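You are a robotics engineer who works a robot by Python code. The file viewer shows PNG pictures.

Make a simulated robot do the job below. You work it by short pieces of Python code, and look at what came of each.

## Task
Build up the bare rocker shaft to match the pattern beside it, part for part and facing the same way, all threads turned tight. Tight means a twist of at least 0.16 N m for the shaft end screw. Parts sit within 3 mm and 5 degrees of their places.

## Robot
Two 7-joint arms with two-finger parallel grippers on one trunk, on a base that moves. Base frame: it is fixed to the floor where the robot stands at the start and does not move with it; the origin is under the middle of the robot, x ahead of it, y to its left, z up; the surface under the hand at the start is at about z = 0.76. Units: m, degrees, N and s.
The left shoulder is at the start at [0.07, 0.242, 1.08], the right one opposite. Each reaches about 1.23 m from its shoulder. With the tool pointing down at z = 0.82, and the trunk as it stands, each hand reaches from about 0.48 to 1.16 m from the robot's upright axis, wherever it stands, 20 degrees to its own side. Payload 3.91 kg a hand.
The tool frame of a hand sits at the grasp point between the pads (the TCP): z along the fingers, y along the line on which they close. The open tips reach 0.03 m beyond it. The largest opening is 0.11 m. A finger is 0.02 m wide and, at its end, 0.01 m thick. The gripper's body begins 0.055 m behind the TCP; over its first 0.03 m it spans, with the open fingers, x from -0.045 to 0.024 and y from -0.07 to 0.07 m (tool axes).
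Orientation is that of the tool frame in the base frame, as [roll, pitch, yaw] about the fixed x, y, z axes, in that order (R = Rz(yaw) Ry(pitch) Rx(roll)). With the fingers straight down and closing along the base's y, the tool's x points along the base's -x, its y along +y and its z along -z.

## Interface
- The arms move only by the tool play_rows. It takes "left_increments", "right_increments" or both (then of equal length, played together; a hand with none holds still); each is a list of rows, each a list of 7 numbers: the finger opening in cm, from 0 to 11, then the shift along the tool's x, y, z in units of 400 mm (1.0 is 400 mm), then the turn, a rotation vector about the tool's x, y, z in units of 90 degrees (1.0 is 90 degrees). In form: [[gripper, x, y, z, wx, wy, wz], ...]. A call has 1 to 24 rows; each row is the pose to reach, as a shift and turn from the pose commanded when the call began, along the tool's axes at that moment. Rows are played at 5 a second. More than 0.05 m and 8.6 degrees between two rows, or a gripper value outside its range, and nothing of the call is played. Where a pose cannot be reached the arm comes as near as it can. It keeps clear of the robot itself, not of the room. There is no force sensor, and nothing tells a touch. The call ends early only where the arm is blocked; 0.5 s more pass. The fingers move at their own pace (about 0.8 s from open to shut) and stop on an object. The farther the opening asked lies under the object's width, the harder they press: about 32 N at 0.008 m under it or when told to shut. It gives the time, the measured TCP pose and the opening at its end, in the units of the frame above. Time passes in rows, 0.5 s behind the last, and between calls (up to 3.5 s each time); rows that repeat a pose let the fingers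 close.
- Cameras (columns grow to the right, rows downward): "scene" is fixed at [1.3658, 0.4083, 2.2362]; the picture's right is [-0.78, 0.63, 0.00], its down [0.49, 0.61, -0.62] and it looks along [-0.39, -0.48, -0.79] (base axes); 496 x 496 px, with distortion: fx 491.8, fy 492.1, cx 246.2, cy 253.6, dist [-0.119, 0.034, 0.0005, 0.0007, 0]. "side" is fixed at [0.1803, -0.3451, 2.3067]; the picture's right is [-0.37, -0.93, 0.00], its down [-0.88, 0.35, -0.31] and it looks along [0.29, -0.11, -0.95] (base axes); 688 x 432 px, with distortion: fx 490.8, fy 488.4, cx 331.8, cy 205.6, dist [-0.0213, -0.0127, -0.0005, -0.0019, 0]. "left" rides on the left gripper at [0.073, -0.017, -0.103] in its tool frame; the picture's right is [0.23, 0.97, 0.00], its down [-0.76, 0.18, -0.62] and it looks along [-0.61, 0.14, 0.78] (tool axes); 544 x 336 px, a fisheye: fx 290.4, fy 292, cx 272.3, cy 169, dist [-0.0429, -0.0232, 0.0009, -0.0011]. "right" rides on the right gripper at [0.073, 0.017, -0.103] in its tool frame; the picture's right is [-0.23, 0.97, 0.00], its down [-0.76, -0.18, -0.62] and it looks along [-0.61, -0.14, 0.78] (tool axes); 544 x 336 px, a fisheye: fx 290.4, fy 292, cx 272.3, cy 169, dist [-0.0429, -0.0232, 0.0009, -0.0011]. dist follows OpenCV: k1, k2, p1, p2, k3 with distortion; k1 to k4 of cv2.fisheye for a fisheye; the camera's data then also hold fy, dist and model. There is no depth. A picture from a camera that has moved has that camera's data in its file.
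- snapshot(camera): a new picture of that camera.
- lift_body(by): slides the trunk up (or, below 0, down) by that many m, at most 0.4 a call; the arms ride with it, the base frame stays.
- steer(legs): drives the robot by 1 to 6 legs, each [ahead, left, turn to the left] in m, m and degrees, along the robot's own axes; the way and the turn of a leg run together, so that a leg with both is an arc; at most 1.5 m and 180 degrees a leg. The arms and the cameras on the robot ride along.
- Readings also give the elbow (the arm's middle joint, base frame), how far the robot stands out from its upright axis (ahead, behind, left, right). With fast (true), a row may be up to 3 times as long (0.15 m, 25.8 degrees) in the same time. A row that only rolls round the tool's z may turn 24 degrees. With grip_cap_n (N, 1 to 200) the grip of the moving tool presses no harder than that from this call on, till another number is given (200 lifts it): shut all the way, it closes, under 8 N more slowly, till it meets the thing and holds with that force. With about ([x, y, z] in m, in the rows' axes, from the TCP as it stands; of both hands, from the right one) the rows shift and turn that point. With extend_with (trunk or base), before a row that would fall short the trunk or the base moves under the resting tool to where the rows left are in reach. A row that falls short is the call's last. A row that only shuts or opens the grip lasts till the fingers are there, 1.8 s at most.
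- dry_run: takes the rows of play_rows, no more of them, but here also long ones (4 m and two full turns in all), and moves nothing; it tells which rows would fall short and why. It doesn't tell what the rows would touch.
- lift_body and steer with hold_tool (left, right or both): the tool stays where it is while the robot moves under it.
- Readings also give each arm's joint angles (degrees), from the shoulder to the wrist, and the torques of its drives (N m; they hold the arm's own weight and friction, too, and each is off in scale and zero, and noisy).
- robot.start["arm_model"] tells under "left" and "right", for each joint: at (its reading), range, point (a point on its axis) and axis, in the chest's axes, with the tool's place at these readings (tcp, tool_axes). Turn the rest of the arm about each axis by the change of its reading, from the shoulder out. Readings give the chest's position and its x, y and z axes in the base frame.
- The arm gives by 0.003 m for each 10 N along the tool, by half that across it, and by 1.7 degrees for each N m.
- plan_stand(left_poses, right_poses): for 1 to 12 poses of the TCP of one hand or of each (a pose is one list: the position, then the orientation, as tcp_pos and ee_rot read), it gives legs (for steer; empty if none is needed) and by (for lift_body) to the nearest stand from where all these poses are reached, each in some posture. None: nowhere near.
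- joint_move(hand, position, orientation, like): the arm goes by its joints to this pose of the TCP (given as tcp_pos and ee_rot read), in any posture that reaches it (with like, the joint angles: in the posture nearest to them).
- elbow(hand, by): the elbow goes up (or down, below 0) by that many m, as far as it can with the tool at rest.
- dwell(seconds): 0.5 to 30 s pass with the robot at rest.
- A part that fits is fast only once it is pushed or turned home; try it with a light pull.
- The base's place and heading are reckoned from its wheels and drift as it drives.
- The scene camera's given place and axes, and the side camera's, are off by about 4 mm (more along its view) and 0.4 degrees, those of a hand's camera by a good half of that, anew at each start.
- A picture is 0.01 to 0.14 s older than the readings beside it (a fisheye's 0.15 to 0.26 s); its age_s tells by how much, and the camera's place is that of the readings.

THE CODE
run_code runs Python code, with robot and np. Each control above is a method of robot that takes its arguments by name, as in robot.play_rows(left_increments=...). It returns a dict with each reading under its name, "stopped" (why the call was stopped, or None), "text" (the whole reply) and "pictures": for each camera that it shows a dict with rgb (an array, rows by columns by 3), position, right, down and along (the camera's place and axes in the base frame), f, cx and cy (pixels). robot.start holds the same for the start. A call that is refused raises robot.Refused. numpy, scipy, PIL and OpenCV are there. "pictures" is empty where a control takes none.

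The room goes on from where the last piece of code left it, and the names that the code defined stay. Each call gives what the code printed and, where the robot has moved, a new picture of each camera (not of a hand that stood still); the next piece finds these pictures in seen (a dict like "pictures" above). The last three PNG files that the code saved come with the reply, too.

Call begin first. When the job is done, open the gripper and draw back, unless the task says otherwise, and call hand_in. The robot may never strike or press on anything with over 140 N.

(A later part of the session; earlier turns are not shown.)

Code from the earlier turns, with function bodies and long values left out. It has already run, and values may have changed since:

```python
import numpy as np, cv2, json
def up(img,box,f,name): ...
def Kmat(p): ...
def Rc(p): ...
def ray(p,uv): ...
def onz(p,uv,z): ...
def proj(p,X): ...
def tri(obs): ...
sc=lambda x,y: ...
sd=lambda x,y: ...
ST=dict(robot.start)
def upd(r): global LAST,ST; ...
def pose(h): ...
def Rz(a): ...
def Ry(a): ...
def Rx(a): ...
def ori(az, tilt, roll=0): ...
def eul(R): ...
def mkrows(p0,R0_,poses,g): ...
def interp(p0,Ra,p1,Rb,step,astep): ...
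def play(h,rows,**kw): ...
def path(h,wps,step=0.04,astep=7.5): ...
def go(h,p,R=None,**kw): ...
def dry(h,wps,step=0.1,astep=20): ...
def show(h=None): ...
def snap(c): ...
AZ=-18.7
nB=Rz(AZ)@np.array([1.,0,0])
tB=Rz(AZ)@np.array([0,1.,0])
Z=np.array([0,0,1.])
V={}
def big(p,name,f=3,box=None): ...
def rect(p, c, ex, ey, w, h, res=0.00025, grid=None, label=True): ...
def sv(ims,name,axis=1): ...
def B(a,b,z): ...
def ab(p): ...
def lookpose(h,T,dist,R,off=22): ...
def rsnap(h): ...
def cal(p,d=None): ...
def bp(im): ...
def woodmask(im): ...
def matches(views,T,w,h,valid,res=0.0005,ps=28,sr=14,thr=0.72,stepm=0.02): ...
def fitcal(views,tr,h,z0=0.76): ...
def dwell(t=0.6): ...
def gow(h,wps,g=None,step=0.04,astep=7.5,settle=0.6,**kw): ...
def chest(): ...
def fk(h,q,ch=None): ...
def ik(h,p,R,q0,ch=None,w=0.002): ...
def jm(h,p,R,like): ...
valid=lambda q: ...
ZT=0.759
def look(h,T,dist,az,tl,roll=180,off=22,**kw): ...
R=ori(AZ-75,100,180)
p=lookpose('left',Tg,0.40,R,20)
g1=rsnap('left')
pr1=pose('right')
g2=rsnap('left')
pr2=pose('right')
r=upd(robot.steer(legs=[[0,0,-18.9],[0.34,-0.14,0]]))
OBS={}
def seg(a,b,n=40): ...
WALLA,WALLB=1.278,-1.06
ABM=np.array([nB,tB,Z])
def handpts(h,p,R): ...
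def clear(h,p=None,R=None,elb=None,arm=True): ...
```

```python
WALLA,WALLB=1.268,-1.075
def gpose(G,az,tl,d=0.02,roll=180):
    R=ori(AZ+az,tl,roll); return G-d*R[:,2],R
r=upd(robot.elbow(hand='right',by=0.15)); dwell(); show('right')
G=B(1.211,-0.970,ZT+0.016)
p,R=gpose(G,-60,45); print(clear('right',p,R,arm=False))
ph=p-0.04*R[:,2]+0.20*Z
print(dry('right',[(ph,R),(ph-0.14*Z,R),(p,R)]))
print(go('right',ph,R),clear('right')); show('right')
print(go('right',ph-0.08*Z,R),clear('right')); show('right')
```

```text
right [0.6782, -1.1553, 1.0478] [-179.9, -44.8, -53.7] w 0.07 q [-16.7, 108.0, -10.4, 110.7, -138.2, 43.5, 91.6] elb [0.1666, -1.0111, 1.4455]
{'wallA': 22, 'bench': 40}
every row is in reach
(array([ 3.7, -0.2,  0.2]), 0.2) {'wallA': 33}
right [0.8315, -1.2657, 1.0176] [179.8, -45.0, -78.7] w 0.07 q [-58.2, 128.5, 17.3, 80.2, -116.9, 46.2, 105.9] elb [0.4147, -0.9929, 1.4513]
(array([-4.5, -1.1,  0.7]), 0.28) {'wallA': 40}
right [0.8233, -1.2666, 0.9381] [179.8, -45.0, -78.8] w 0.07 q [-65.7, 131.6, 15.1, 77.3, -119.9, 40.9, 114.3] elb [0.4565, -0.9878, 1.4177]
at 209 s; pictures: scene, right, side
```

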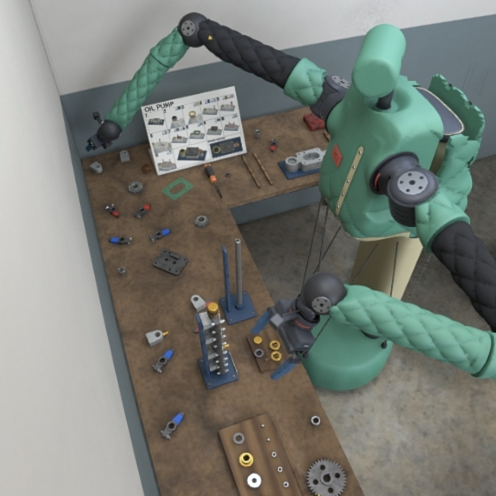

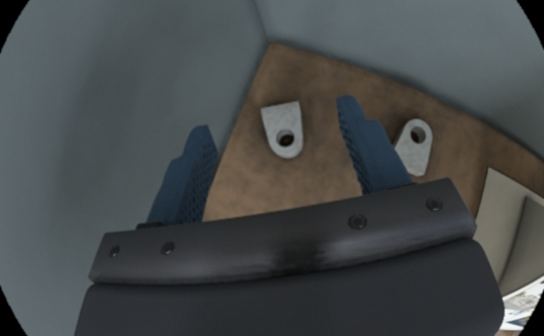

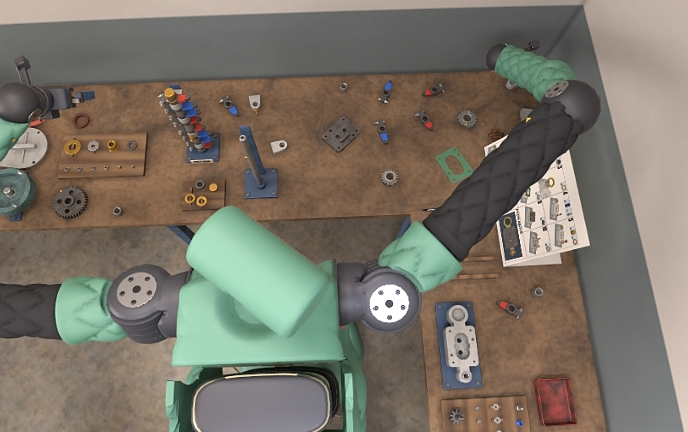

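```python
from scipy.optimize import minimize
from scipy.ndimage import map_coordinates
def arc(cx,cy,r,a0,a1,z,ds=1.0):
    n=max(3,int(abs(a1-a0)*np.pi/180*r/ds)); a=np.radians(np.linspace(a0,a1,n,endpoint=False))
    return np.c_[cx+r*np.cos(a),cy+r*np.sin(a),np.full(n,z),np.cos(a),np.sin(a)]
def lin(p,q,z,ds=1.0):
    p=np.array(p,float);q=np.array(q,float);L=np.linalg.norm(q-p);n=max(2,int(L/ds));d=(q-p)/L
    P=p+(q-p)*((np.arange(n)+.5)/n)[:,None]
    return np.c_[P,np.full(n,z),np.full(n,d[1]),np.full(n,-d[0])]
def mped(H=22,r=16,L=35,w=19,rb=9):
    return np.r_[arc(0,0,r,95,265,H),arc(0,0,rb,0,360,H),lin((-1.4,r),(L,w),H),lin((-1.4,-r),(L,-w),H),lin((L,-w),(L,w),H)]
def mring(ro,ri,H): return np.r_[arc(0,0,ro,0,360,H),arc(0,0,ri,0,360,H)] if ri else arc(0,0,ro,0,360,H)
def occl(v,grow=2):
    # mask of the hand's own fingers and body
    c=cal(v); m=np.zeros(v['rgb'].shape[:2],np.uint8); w=v['w']/2
    for sg in(-1,1):
        for z0,z1,t in[(0.0,0.03,0.010),(-0.06,0.002,0.015)]:
            P=np.array([[x,sg*y,z] for x in(-0.01,0.01) for y in(w,w+t) for z in np.linspace(z0,z1,4)])
            cv2.fillConvexPoly(m,cv2.convexHull(np.round(proj(c,v['tcp']+P@v['R'].T)).astype(np.int32)),1)
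    P=np.array([[0.024,y,-0.055] for y in np.linspace(-0.07,0.07,15)]); u=proj(c,v['tcp']+P@v['R'].T)
    cv2.fillPoly(m,[np.round(np.r_[u,[[544,400],[0,400]]]).astype(np.int32)],1)
    return cv2.dilate(m,np.ones((2*grow+1,2*grow+1),np.uint8))
def mpts(M,c0,yaw,F=None):
    F=np.eye(3) if F is None else F
    A=F@Rz(AZ+yaw); return c0+M[:,:3]@A.T/1000,np.c_[M[:,3:5],np.zeros(len(M))]@A.T
def efit(v,M,c0,yaw,rng=8,yr=10,name=None,sig=0.7,size=0.12,res=0.0002,mask=True,verbose=False):
    c=cal(v); I=np.sqrt(v['rgb'].astype(np.float32)/255); U=4
    I=cv2.GaussianBlur(cv2.resize(I,None,fx=U,fy=U,interpolation=cv2.INTER_CUBIC),(0,0),sig*U)
    gx=cv2.Sobel(I,cv2.CV_32F,1,0,ksize=3)*U/8; gy=cv2.Sobel(I,cv2.CV_32F,0,1,ksize=3)*U/8
    T=[(gx*gx).sum(2),(gx*gy).sum(2),(gy*gy).sum(2)]
    oc=occl(v) if (mask and 'hand' in v) else np.zeros(v['rgb'].shape[:2],np.uint8)
    c0=np.array(c0,float)
    def prep(c1,y):
        P,N=mpts(M,c1,y); u=proj(c,P); Tn=np.cross(N,Z); t=proj(c,P+Tn*1e-4)-u; t/=np.linalg.norm(t,axis=1)[:,None]
        J=np.stack([(proj(c,P+e*1e-3)-u) for e in(nB,tB)],2)
        return u,np.c_[t[:,1],-t[:,0]],J
    def sc_(u,n):
        q=[(u[...,1]+.5)*U-.5,(u[...,0]+.5)*U-.5]
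        g=[map_coordinates(t,q,order=1,mode='constant') for t in T]
        e=np.sqrt(np.maximum(g[0]*n[:,0]**2+2*g[1]*n[:,0]*n[:,1]+g[2]*n[:,1]**2,0))
        o=map_coordinates(oc,[u[...,1],u[...,0]],order=0,mode='constant',cval=1)
        return np.where(o>0,0.25,np.tanh(e/0.08)).mean(-1),(o==0).mean(-1)
    best=(-1,)
    g=np.arange(-rng,rng+.01,0.75); D=np.array([(a,b) for a in g for b in g])
    for y in (yaw+np.arange(-yr,yr+.01,2.) if yr else [yaw]):
        u,n,J=prep(c0,y); s_,_=sc_(u[None]+np.einsum('pij,dj->dpi',J,D),n); k=s_.argmax()
        if s_[k]>best[0]: best=(s_[k],D[k],y)
    def f(x):
        u,n,_=prep(c0+(x[0]*nB+x[1]*tB)/1000,x[2] if yr else yaw); return -sc_(u,n)[0]
    x0=np.r_[best[1],best[2]]
    r=minimize(f,x0,method='Nelder-Mead',options=dict(initial_simplex=np.r_[[x0],x0+np.diag([.4,.4,1])],xatol=0.02,fatol=1e-5))
    c1=c0+(r.x[0]*nB+r.x[1]*tB)/1000; y=r.x[2] if yr else yaw
    zt=M[:,2].max()/1000; cc=c1+zt*Z
    im=rect(c,cc,-tB,nB,size,size,res).copy(); P,_=mpts(M,c1,y); d=P-c['position']; P=c['position']+d*((cc[2]-c['position'][2])/d[:,2])[:,None]
    for q in (P-cc)[::2]: cv2.circle(im,(int(round(size/res/2-.5-q@tB/res)),int(round(size/res/2-.5-q@nB/res))),1,(0,255,0),-1)
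    if name: sv(im,name)
    u,n,_=prep(c1,y)
    return dict(c=c1,yaw=float(y),s=float(-r.fun),vis=float(sc_(u,n)[1]),im=im)
def pf(f): return 'ab %s yaw %.1f s %.2f vis %.2f'%(ab(f['c']),f['yaw'],f['s'],f['vis'])
upd(robot.lift_body(by=-0.10,hold_tool='right')); dwell(1); show(); print(clear('right'),clear('left'))
v=rsnap('right'); V['ped3']=v
f=efit(v,mped(),B(1.211,-0.970,ZT),-60); f2=efit(v,mped(),B(1.081,-1.021,ZT),90); print(pf(f),pf(f2)); sv([f['im'],f2['im']],'a.png')
```

```text
left [1.0024, 0.0328, 1.158] [179.8, -34.8, -19.2] w 0.1103 q [71.1, 93.1, -56.6, 131.0, -101.8, 72.8, 40.5] elb [0.6055, 0.4714, 1.2214]
right [0.8237, -1.2666, 0.9381] [179.9, -45.0, -78.8] w 0.07 q [-54.9, 130.5, 12.5, 81.1, -114.4, 44.3, 106.3] elb [0.4195, -0.9819, 1.3807]
{'wallA': 40} {}
ab [ 1.2126 -0.9703  0.759 ] yaw -61.5 s 0.66 vis 1.00 ab [ 1.081  -1.0209  0.759 ] yaw 89.3 s 0.70 vis 0.77
at 213 s; pictures: scene, left, side, a.png
```

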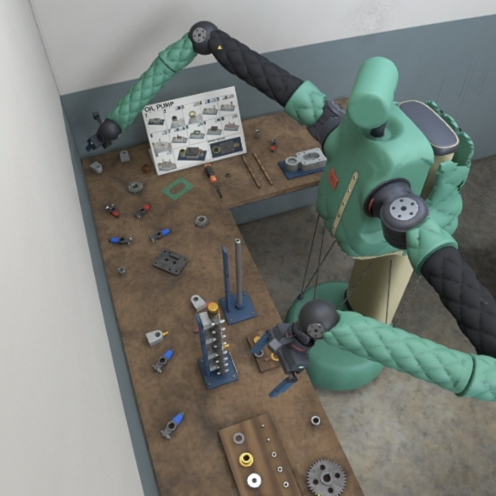

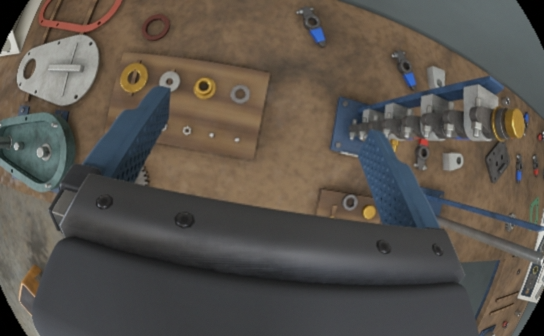

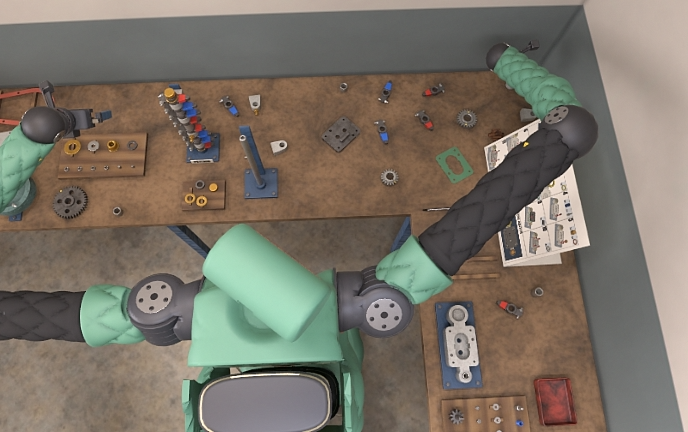

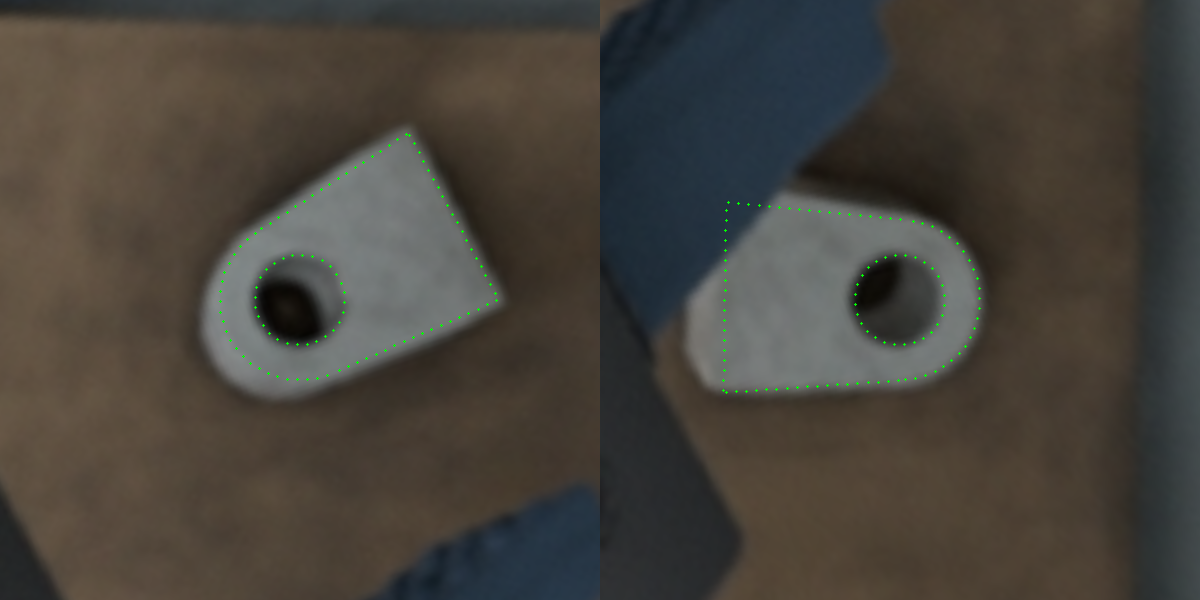

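```python
def grip(h,g,n=2,**kw):
    r=play(h,[[float(g),0,0,0,0,0,0]]*n,**kw); dwell(0.5); return ST[h+'_grip_width']
def chk(h,wps):
    t=dry(h,wps,step=0.05,astep=10)
    if 'every row is in reach' not in t: print(t); raise RuntimeError('unreachable')
def dvec(yaw): return Rz(AZ+yaw)@np.array([1.,0,0])
HELD={}
def pick(h,c,az,tl,w0,zg=0.017,d=0.02,roll=180,up=0.06,along=0.0,cap=None):
    G=c+zg*Z+along*dvec(az); p,R=gpose(G,az,tl,d,roll)
    chk(h,[(p+0.04*Z,R),(p,R)])
    e1=go(h,p+0.04*Z,R,g=w0); cl=clear(h); e2=go(h,p+0.012*Z,R,step=0.015); e3=go(h,p,R,step=0.006)
    print('pre',e1,e2,'at',e3,clear(h))
    w=grip(h,0,3,**({'grip_cap_n':cap} if cap else {})); p1,R1=pose(h)
    HELD[h]=dict(c=R.T@(c-p),R=R.T)
    print('width',w)
    if up: go(h,p1+up*Z,R,step=0.02)
    return w
f=efit(v,mped(23,17,36,20),f['c'],f['yaw']); print(pf(f))
pick('right',f['c'],f['yaw'],45,5.4,up=0.10); show('right')
v=rsnap('right'); big(v,'a.png',4,(170,40,400,220))
```

```text
ab [ 1.212  -0.9695  0.759 ] yaw -61.2 s 0.83 vis 1.00
right hand would fall short: row 3, 4 (row 3: joint 1 at its end (1 is at the shoulder); short by 0.014 m and 0.0 degrees; another posture of the arm reaches the last pose; with extend_with the robot looks for a place from which the rows are in reach)
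Traceback (most recent call last):
  File "code30", line 20, in <module>
    pick('right',f['c'],f['yaw'],45,5.4,up=0.10); show('right')
    ~~~~^^^^^^^^^^^^^^^^^^^^^^^^^^^^^^^^^^^^^^^^
  File "code30", line 11, in pick
    chk(h,[(p+0.04*Z,R),(p,R)])
    ~~~^^^^^^^^^^^^^^^^^^^^^^^^
  File "code30", line 6, in chk
    if 'every row is in reach' not in t: print(t); raise RuntimeError('unreachable')
                                                   ^^^^^^^^^^^^^^^^^^^^^^^^^^^^^^^^^
RuntimeError: unreachable
at 213 s; pictures: scene, side
```

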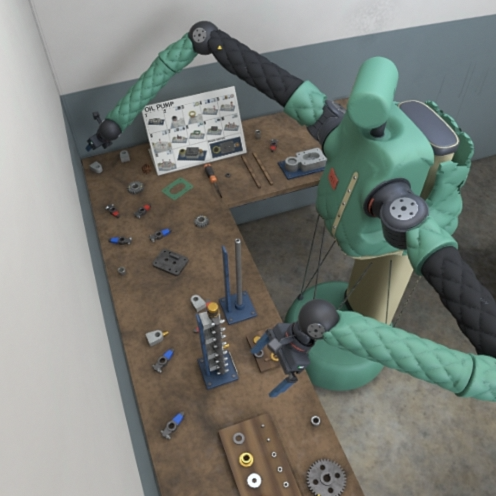

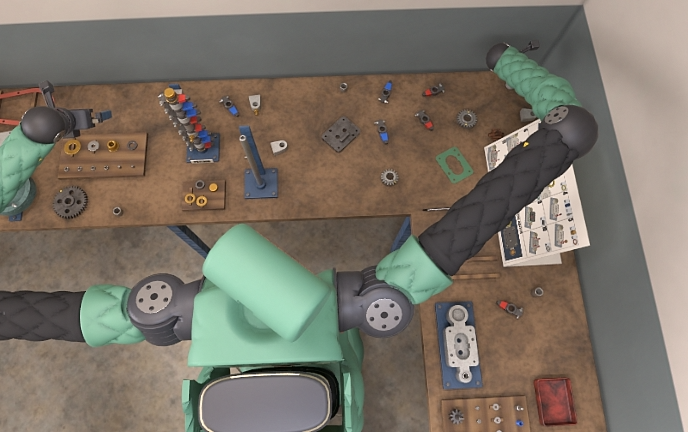

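```python
upd(robot.lift_body(by=-0.12,hold_tool='both')); dwell(1); show(); print(clear('right'),clear('left'))
pick('right',f['c'],f['yaw'],45,5.4,up=0.10); show('right')
v=rsnap('right'); big(v,'a.png',4,(170,40,400,220))
```

```text
left [1.0022, 0.0326, 1.1582] [179.8, -34.7, -19.2] w 0.1103 q [77.1, 87.0, -46.2, 125.9, -94.1, 87.8, 38.0] elb [0.6522, 0.4547, 1.0965]
right [0.8239, -1.2652, 0.9369] [179.8, -45.0, -78.8] w 0.07 q [-43.8, 129.9, 11.2, 82.9, -107.4, 49.2, 95.9] elb [0.3788, -0.9715, 1.3125]
{'wallA': 40} {}
pre (array([-0.8, -2.1, -1.1]), 0.6) (array([ 1.2, -0.5,  1.8]), 0.32) at (array([-0.2,  2.1,  1.1]), 0.32) {'poster': 90, 'wallA': 21, 'bench': 42}
width 0.0347
right [0.8342, -1.2912, 0.8904] [-179.6, -45.5, -80.3] w 0.0347 q [-50.7, 130.8, 12.6, 77.8, -107.6, 46.2, 97.9] elb [0.4122, -0.9787, 1.2862]
at 226 s; pictures: scene, right, side, a.png
```

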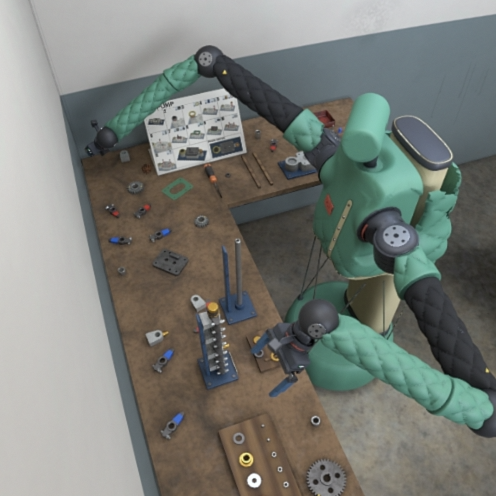

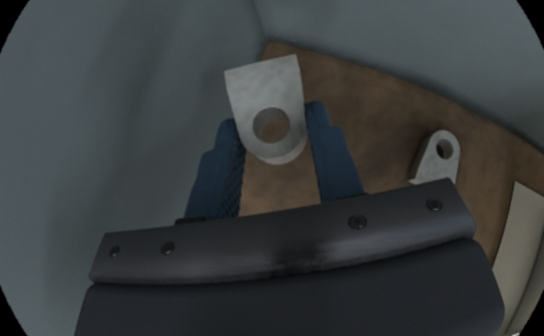

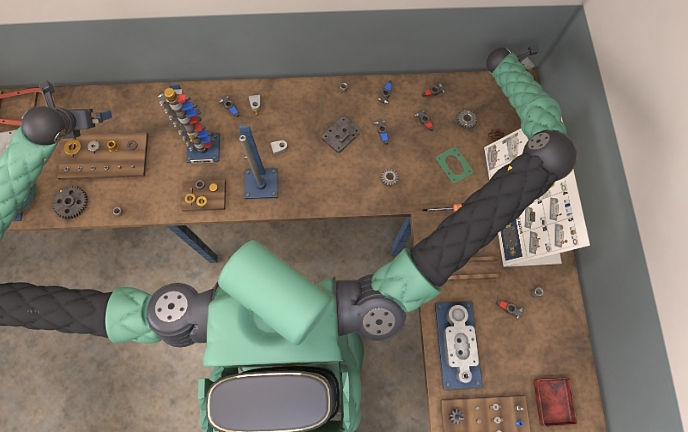

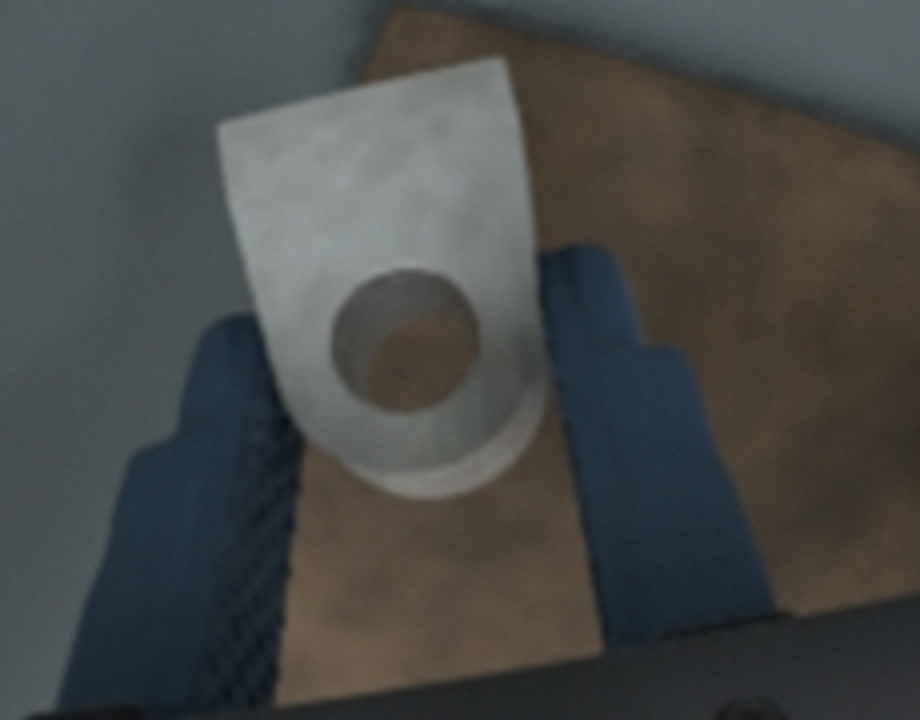

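```python
def heldc(h):
    p,R=pose(h); return p+R@HELD[h]['c']
c=heldc('right')
for H in (22,24,26):
    f=efit(v,mped(H,17,36,20),c,-61.2); print(H,pf(f),(f['c']-c)*1000)
sv(f['im'],'a.png')
def placepose(h,c,az,tl,roll=180):
    R=ori(AZ+az,tl,roll); return c-R@HELD[h]['c'],R
p,R=placepose('right',B(1.13,-0.21,ZT),0,45)
wps=[(B(1.10,-0.75,0.92),ori(AZ-45,45,180)),(p+0.12*Z,R),(p,R)]
print(dry('right',wps))
```

```text
22 ab [ 1.2135 -0.9724  0.8594] yaw -61.3 s 0.59 vis 0.83 [ 0.857  -4.7222  0.    ]
24 ab [ 1.213  -0.9719  0.8594] yaw -61.3 s 0.65 vis 0.83 [ 0.4746 -4.1269  0.    ]
26 ab [ 1.2125 -0.9714  0.8594] yaw -61.2 s 0.66 vis 0.83 [ 0.17   -3.4477  0.    ]
right hand would fall short: row 9, 10, 11 (row 9: joint 1, 2 at its end (1 is at the shoulder); short by 0.016 m and 1.0 degrees; another posture of the arm reaches the last pose; with extend_with the robot looks for a place from which the rows are in reach)
at 226 s; pictures: scene, side, a.png
```

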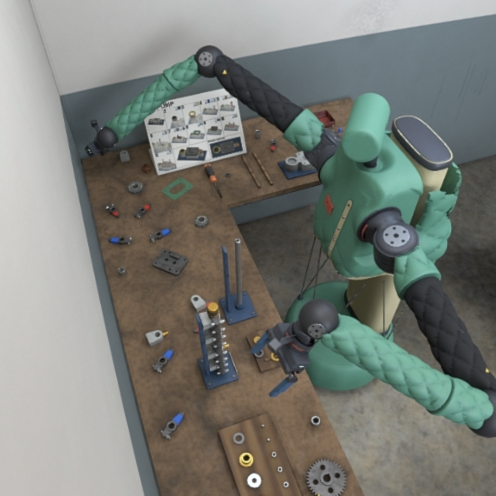

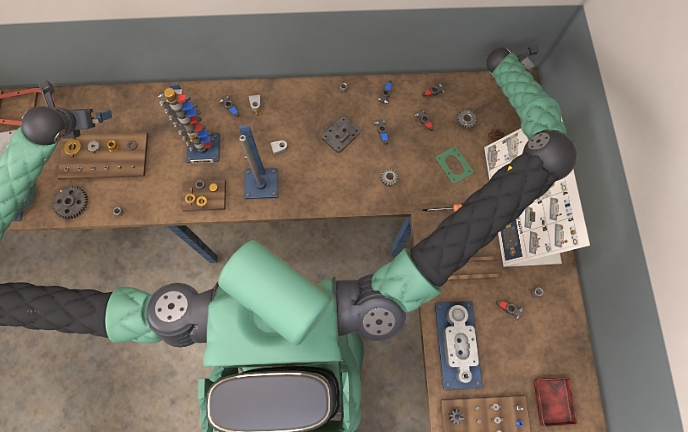

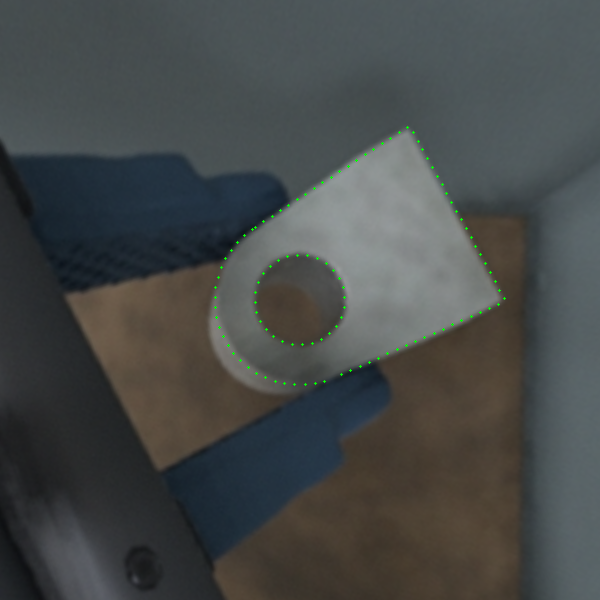

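```python
def bmap(p,name='a.png',c=(0.82,-0.35),w=1.6,h=1.0,res=0.001):
    im=rect(p,B(c[0],c[1],0.77),-tB,nB,w,h,res).copy(); H,W=im.shape[:2]
    for a in np.arange(np.ceil((c[0]-h/2)*10),np.floor((c[0]+h/2)*10)+1)/10:
        y=int(H/2-(a-c[0])/res); cv2.putText(im,'%.1f'%a,(2,y+4),0,0.45,(255,255,0),1)
        for b in np.arange(np.ceil((c[1]-w/2)*10),np.floor((c[1]+w/2)*10)+1)/10:
            x=int(W/2-(b-c[1])/res); cv2.drawMarker(im,(x,y),(255,255,0),cv2.MARKER_CROSS,7); cv2.putText(im,'%.1f'%b,(x-12,12),0,0.45,(255,255,0),1)
    sv(im,name)
M=np.median([V['side2']['rgb'],V['side1']['rgb'],seen['side']['rgb']],axis=0).astype(np.uint8)
pm=dict(V['side2']); pm['rgb']=M; bmap(pm)
```

```text
at 226 s; pictures: a.png
```

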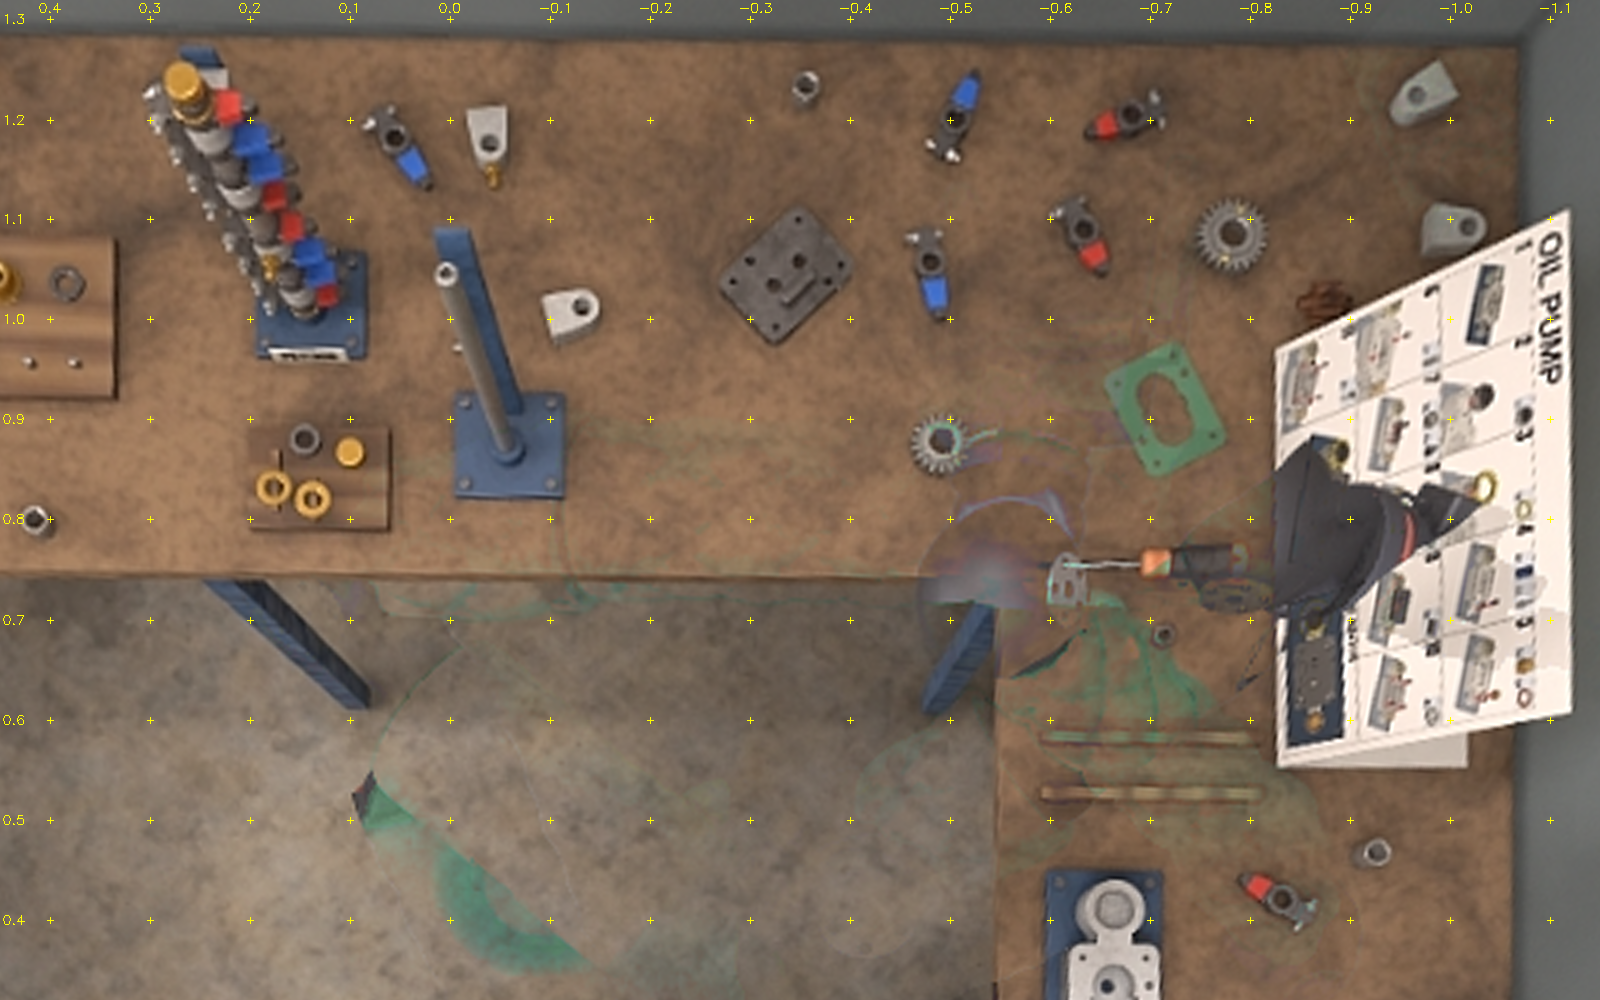

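```python
def place(h,c,az,tl,w1,roll=180,via=[],up=0.08,hover=0.06):
    p,R=placepose(h,c,az,tl,roll)
    chk(h,via+[(p+hover*Z,R),(p,R)])
    gow(h,via+[(p+hover*Z,R)]); print('hover',clear(h))
    go(h,p+0.012*Z,R,step=0.02); e=go(h,p-0.0003*Z,R,step=0.004); print('down',e,ST[h+'_joint angles'])
    grip(h,w1,3)
    if up: go(h,p+up*Z,R,step=0.025)
place('right',B(0.965,-0.575,ZT),-30,45,5.4,via=[(B(1.12,-0.75,0.90),ori(AZ-50,45,180))],up=0.12)
V['pk1']=rsnap('right')
p,R=gpose(B(1.081,-1.021,ZT+0.017),-90.7,45,0.02); p=p+0.012*tB
print(clear('right',p,R,arm=False))
wps=[(B(1.12,-0.80,0.93),ori(AZ-70,45,180)),(p+0.10*Z-0.02*R[:,2],R)]
print(dry('right',wps+[(p,R)]))
print(gow('right',wps),clear('right')); show('right')
v=rsnap('right'); MPED=mped(24,17,36,20)
f=efit(v,MPED,B(1.081,-1.021,ZT),89.3); f2=efit(V['pk1'],MPED,B(0.965,-0.575,ZT),-30); print(pf(f),pf(f2)); sv([f['im'],f2['im']],'a.png')
```

```text
hover {}
down (array([0.8, 1.6, 1.4]), 0.28) [-46.5, 128.4, 13.0, 135.0, -150.6, 64.6, 130.7]
{'poster': 53, 'wallB': 83, 'bench': 41}
every row is in reach
(array([-1.4, -2.8,  2.6]), 0.61) {'poster': 47, 'wallB': 95}
right [0.7084, -1.2784, 0.9069] [179.4, -45.1, -109.4] w 0.0539 q [-42.1, 127.4, 7.0, 84.8, -103.0, 67.6, 115.5] elb [0.3537, -0.9835, 1.3054]
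ab [ 1.0817 -1.0201  0.759 ] yaw 85.8 s 0.85 vis 1.00 ab [ 0.9676 -0.5752  0.759 ] yaw -29.5 s 0.96 vis 1.00
at 241 s; pictures: scene, right, side, a.png
```

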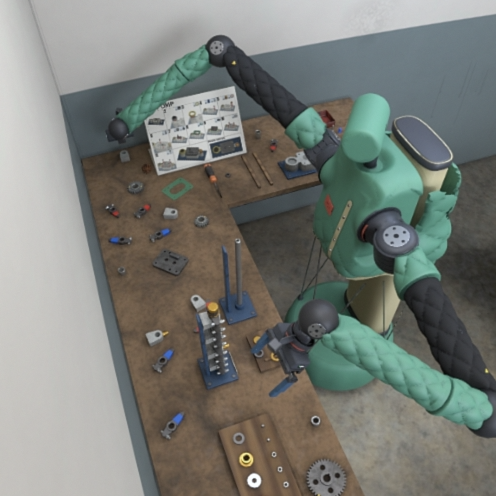

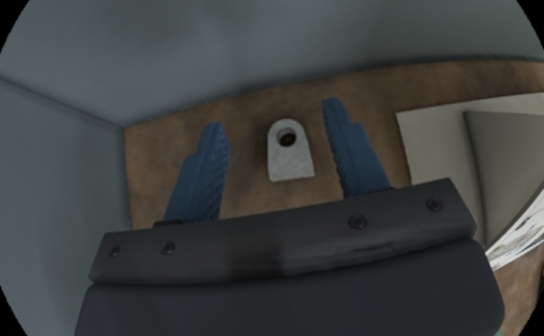

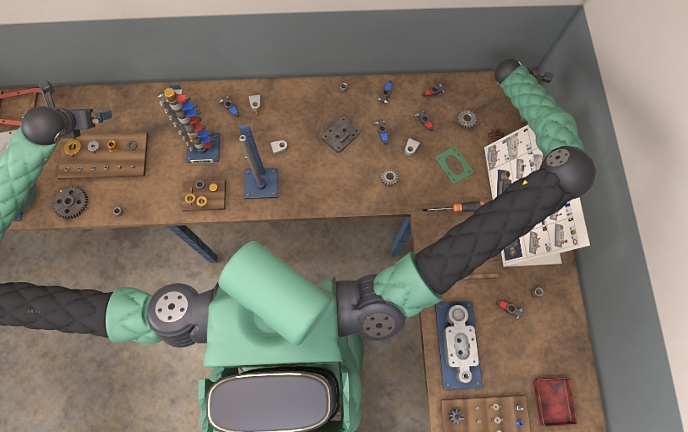

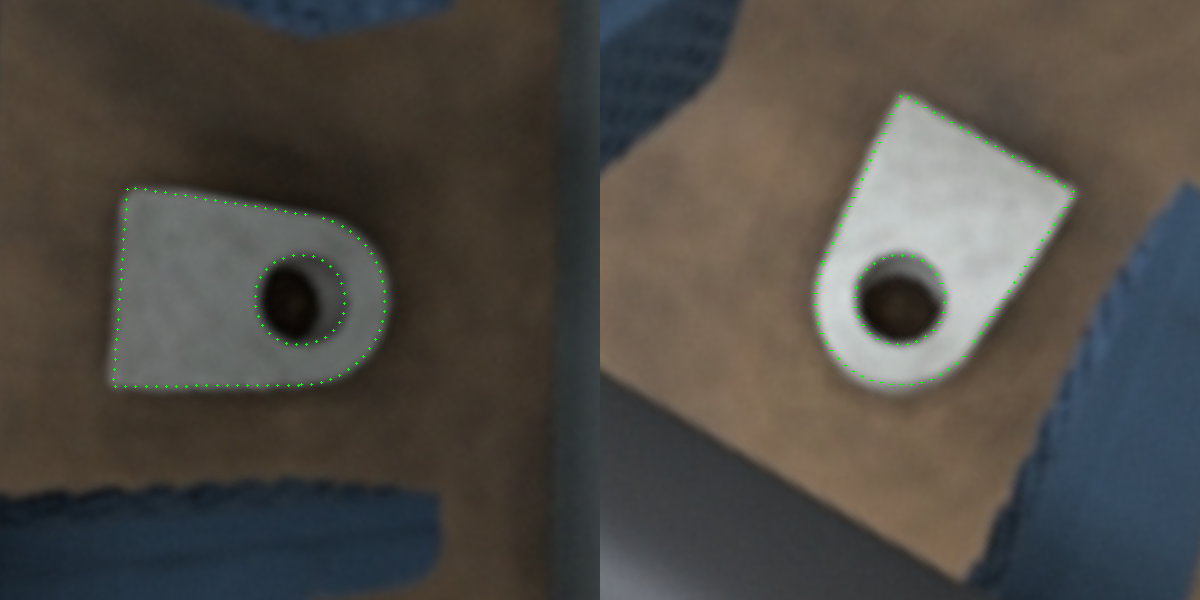

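```python
PARTS={'ped3':dict(c=f2['c'],yaw=f2['yaw'])}
pick('right',f['c'],f['yaw']-180,45,5.6,up=0.10,along=0.002)
v=rsnap('right'); big(v,'a.png',3,(170,40,400,220))
place('right',B(0.875,-0.59,ZT),-50,45,5.6,via=[(B(1.10,-0.78,0.92),ori(AZ-75,45,180))],up=0.12)
v=rsnap('right'); f2=efit(v,MPED,B(0.875,-0.59,ZT),130,name='b.png'); print(pf(f2)); PARTS['ped4']=dict(c=f2['c'],yaw=f2['yaw']); show('right')
```

```text
pre (array([0.7, 1.7, 1. ]), 0.31) (array([ 0.8, -0. , -1.8]), 0.01) at (array([-1.2,  0.8,  1. ]), 0.01) {'poster': 45, 'wallB': 71, 'bench': 42}
width 0.0375
hover {'bench': 99}
down (array([0.5, 0.7, 2.8]), 0.43) [-46.3, 128.4, 11.4, 141.8, -141.7, 78.7, 145.6]
short 0.03784857565094727 time: 261.5
left_tcp_pos: [1.0033, 0.0333, 1.1577]
left_ee_rot: [179.8, -34.8, -19.3]
left_grip_width: 0.1103
left_joint angles: [77.3, 86.5, -46.0, 125.5, -94.1, 88.3, 38.0]
left_joint torques: [11.21, 6.56, 9.66, -7.08, -0.83, -0.88, 0.21]
left_elbow: [0.6528, 0.4498, 1.092]
right_tcp_pos: [0.6358, -0.8287, 0.8724]
right_ee_rot: [179.9, -44.6, -68.6]
right_grip_width: 0.0563
right_joint angles: [-32.2, 127.8, 9.1, 144.3, -132.2, 77.3, 138.2]
right_joint torques: [23.33, 19.74, 11.98, 0.05, -0.32, 0.44, -0.24]
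right_elbow: [0.3159, -0.9667, 1.3445]
right hand out of reach, approached as far as the arm can: row 4 (row 4: joint 4 at its end (1 is at the shoulder); short by 0.012 m and 0.0 degrees)
right joints allow a turn about the tool's z of: [50.0, -320.0]
trunk travel left (down, up): [-0.526, 0.414]
robot x, y, heading: [0.2745, -0.2449, -19.4]
stands out: [0.624, 0.27, 0.868, 0.762]
chest position: [0.2773, -0.2451, 1.079]
chest axes: [[0.9443, -0.3292, -0.0056], [0.3292, 0.9443, -0.0011], [0.0056, -0.0008, 1.0]]
Traceback (most recent call last):
  File "code35", line 5, in <module>
    place('right',B(0.875,-0.59,ZT),-50,45,5.6,via=[(B(1.10,-0.78,0.92),ori(AZ-75,45,180))],up=0.12)
    ~~~~~^^^^^^^^^^^^^^^^^^^^^^^^^^^^^^^^^^^^^^^^^^^^^^^^^^^^^^^^^^^^^^^^^^^^^^^^^^^^^^^^^^^^^^^^^^^
  File "code34", line 8, in place
    if up: go(h,p+up*Z,R,step=0.025)
           ~~^^^^^^^^^^^^^^^^^^^^^^^
  File "code3", line 48, in go
    def go(h,p,R=None,**kw): return gow(h,[(p,R)],**kw)
                                    ~~~^^^^^^^^^^^^^^^^
  File "code13", line 12, in gow
    print('short',e,r['text']); raise RuntimeError('short')
                                ^^^^^^^^^^^^^^^^^^^^^^^^^^^
RuntimeError: short
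at 262 s; pictures: scene, right, side, a.png
```

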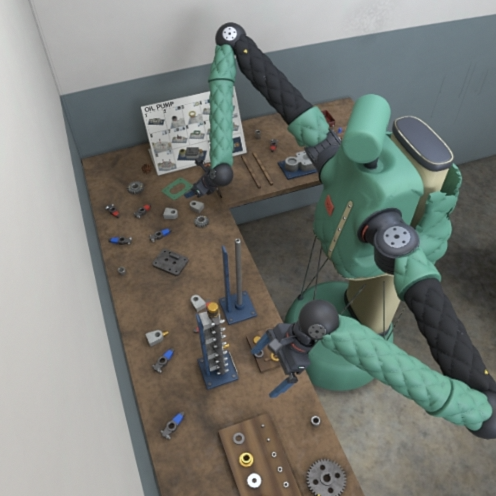

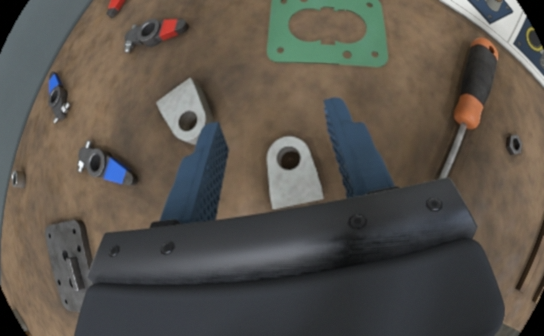

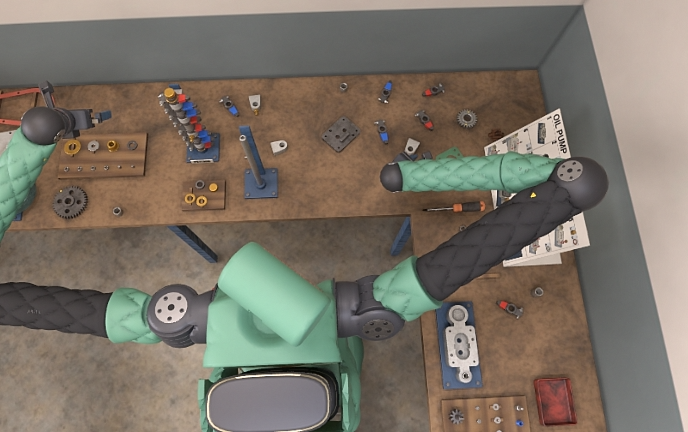

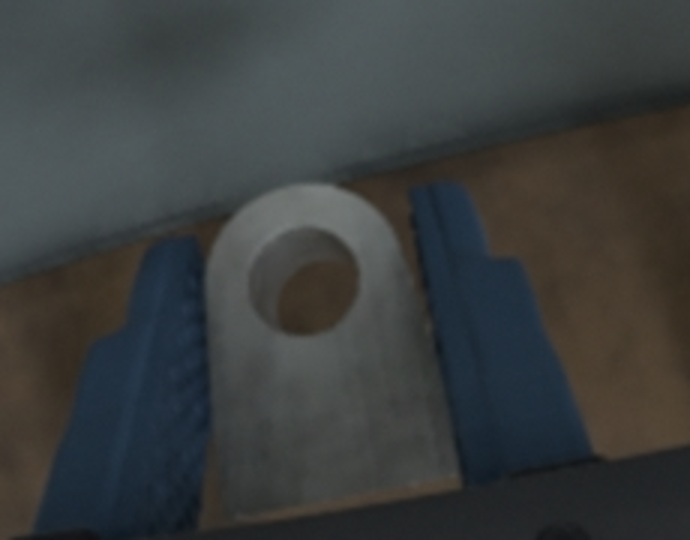

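```python
v=rsnap('right'); f2=efit(v,MPED,B(0.875,-0.59,ZT),130); print(pf(f2)); PARTS['ped4']=dict(c=f2['c'],yaw=f2['yaw'])
wps=[(B(0.86,-0.70,0.92),ori(AZ-60,20,180)),(B(0.65,-0.76,0.96),ori(AZ-80,10,180)),(B(0.45,-0.83,0.93),ori(AZ-100,15,180))]
print(dry('right',wps))
for w in wps:
    chk('right',[w]); print(go('right',*w),clear('right'),ST['right_joint angles'],ab(np.array(ST['right_elbow'])))
v=rsnap('right'); V['sb']=v
sv(rect(cal(v),B(0.45,-0.88,ZT+0.018),-tB,nB,0.26,0.26,0.00025,0.01),'a.png')
```

```text
ab [ 0.8773 -0.5898  0.759 ] yaw 131.2 s 0.97 vis 1.00
every row is in reach
(array([-0.1, -0.9,  2.1]), 0.27) {} [-0.4, 119.7, -13.8, 132.1, -97.8, 63.4, 104.8] [ 0.4363 -0.8643  1.3416]
(array([ 2.5,  2.3, -0.4]), 0.35) {} [31.2, 137.5, -50.6, 140.9, -80.3, 56.5, 98.1] [ 0.2254 -0.7735  1.4159]
(array([-1.8, -3.6,  1.2]), 0.32) {} [108.8, 146.7, -87.4, 142.8, -105.2, 110.7, 89.5] [-0.0094 -0.71    0.9416]
at 271 s; pictures: scene, right, side, a.png
```

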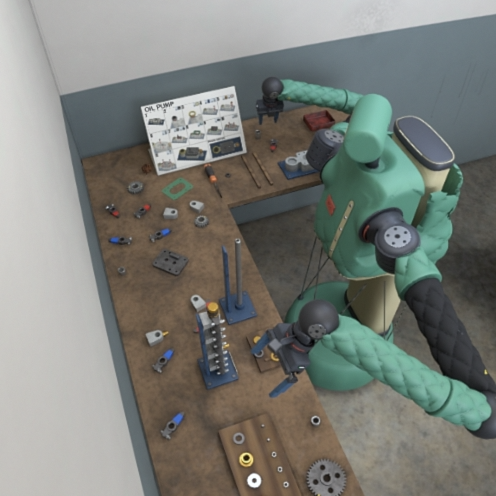

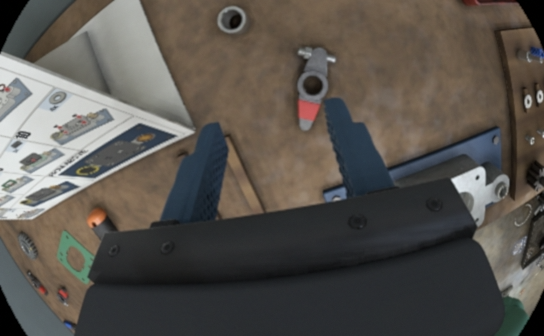

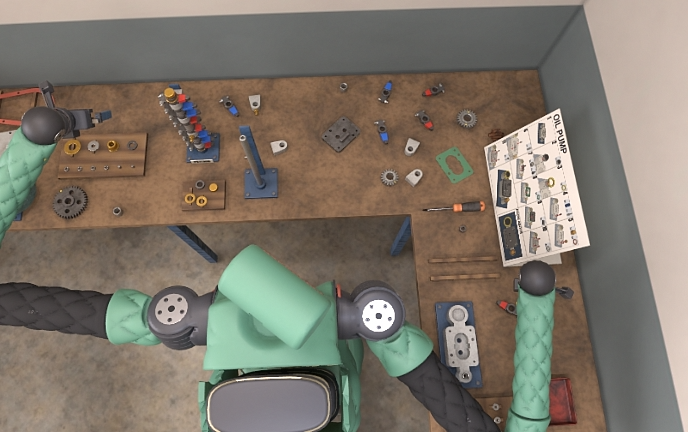

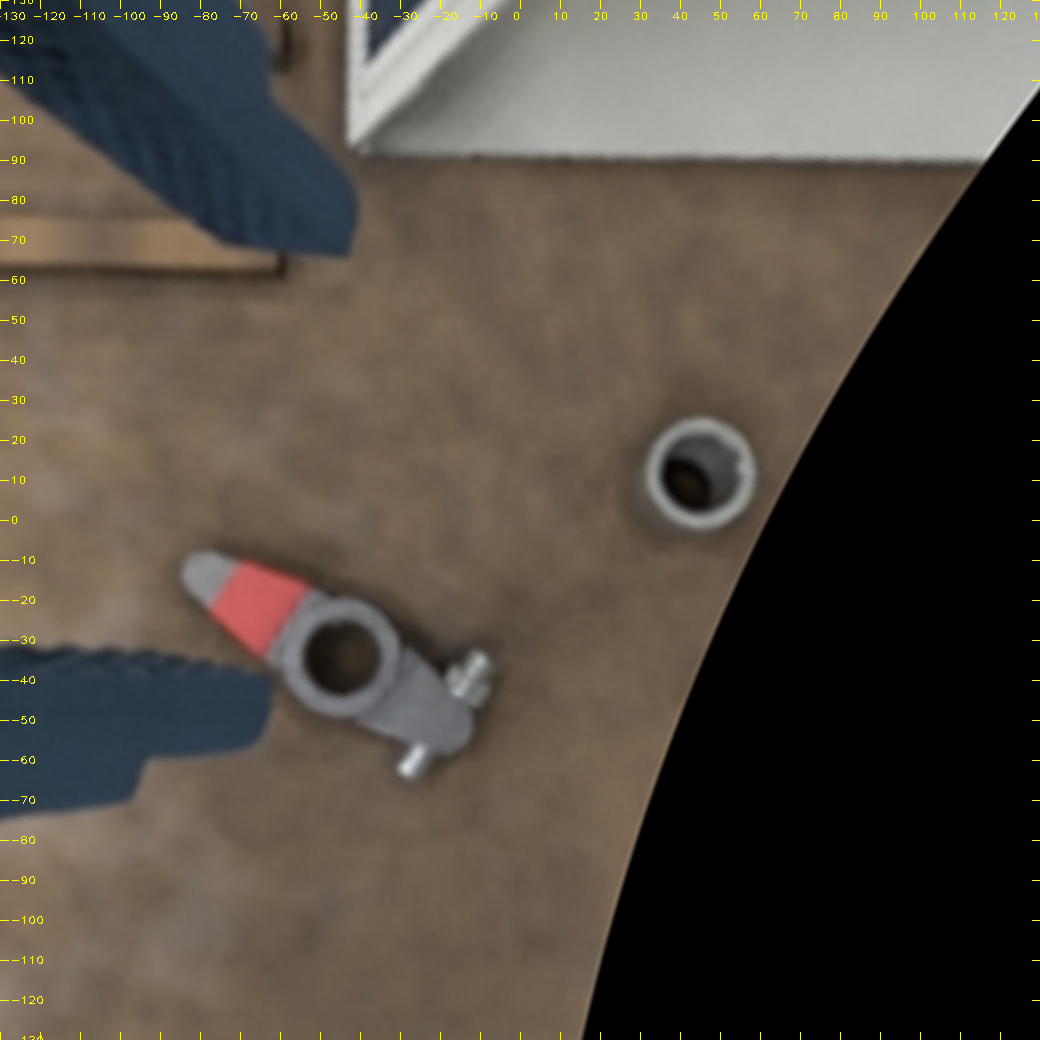

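```python
upd(robot.lift_body(by=0.20,hold_tool='right')); dwell(1); show(); print(ab(np.array(ST['right_elbow'])))
def mrock(L=45.5,ro=14.2,ri=9.2,w0=11,w1=6.2,c0=15.5,Ls=37.5,ws0=11,ws1=7,za=15,H=18):
    x1=L-w1; ww=lambda x:w0+(w1-w0)*(x-14)/(x1-14); c1=L-10.5; xs=Ls-ws1
    return np.r_[arc(0,0,ro,0,360,H),arc(0,0,ri,0,360,H),lin((12,ww(12)),(x1,w1),za),lin((12,-ww(12)),(x1,-w1),za),arc(x1,0,w1,-80,80,za),
      lin((c0,-ww(c0)),(c0,ww(c0)),za),lin((c1,-ww(c1)),(c1,ww(c1)),za),lin((-11,ws0),(-25,ws0+(ws1-ws0)*14/(xs-11)),za),lin((-11,-ws0),(-25,-ws0-(ws1-ws0)*14/(xs-11)),za),arc(-xs,0,ws1,120,240,za)]
MRED=mrock(); MBLUE=mrock(54.5)
v=rsnap('right')
f=efit(v,MRED,B(0.416,-0.835,ZT),60,size=0.11,res=0.00015); print(pf(f))
ims=[f['im']]
for H in (22,38):
    c=onz(cal(V['sb']),proj(cal(V['sb']),B(0.4615,-0.925,ZT+0.018))[0],ZT+H/1000)-H/1000*Z
    f2=efit(v,mring(12.5,9.2,H),c,0,yr=0,size=0.11,res=0.00015); print(H,pf(f2))
sv([f['im'],f2['im']],'a.png')
```

```text
left [1.0025, 0.0342, 1.161] [179.8, -34.8, -19.3] w 0.1103 q [75.6, 86.1, -44.7, 125.2, -94.5, 88.4, 37.8] elb [0.6606, 0.4463, 1.0951]
right [0.1564, -0.9327, 0.9314] [-179.8, -15.0, -118.5] w 0.0563 q [114.0, 146.8, -89.1, 143.0, -107.4, 114.7, 88.1] elb [-0.2218, -0.6752, 0.9104]
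[ 0.0064 -0.7107  0.9104]
ab [ 0.4152 -0.8357  0.759 ] yaw 57.7 s 0.76 vis 1.00
22 ab [ 0.4618 -0.9265  0.759 ] yaw 0.0 s 0.86 vis 1.00
38 ab [ 0.4588 -0.9227  0.759 ] yaw 0.0 s 0.95 vis 1.00
at 274 s; pictures: scene, left, side, a.png
```

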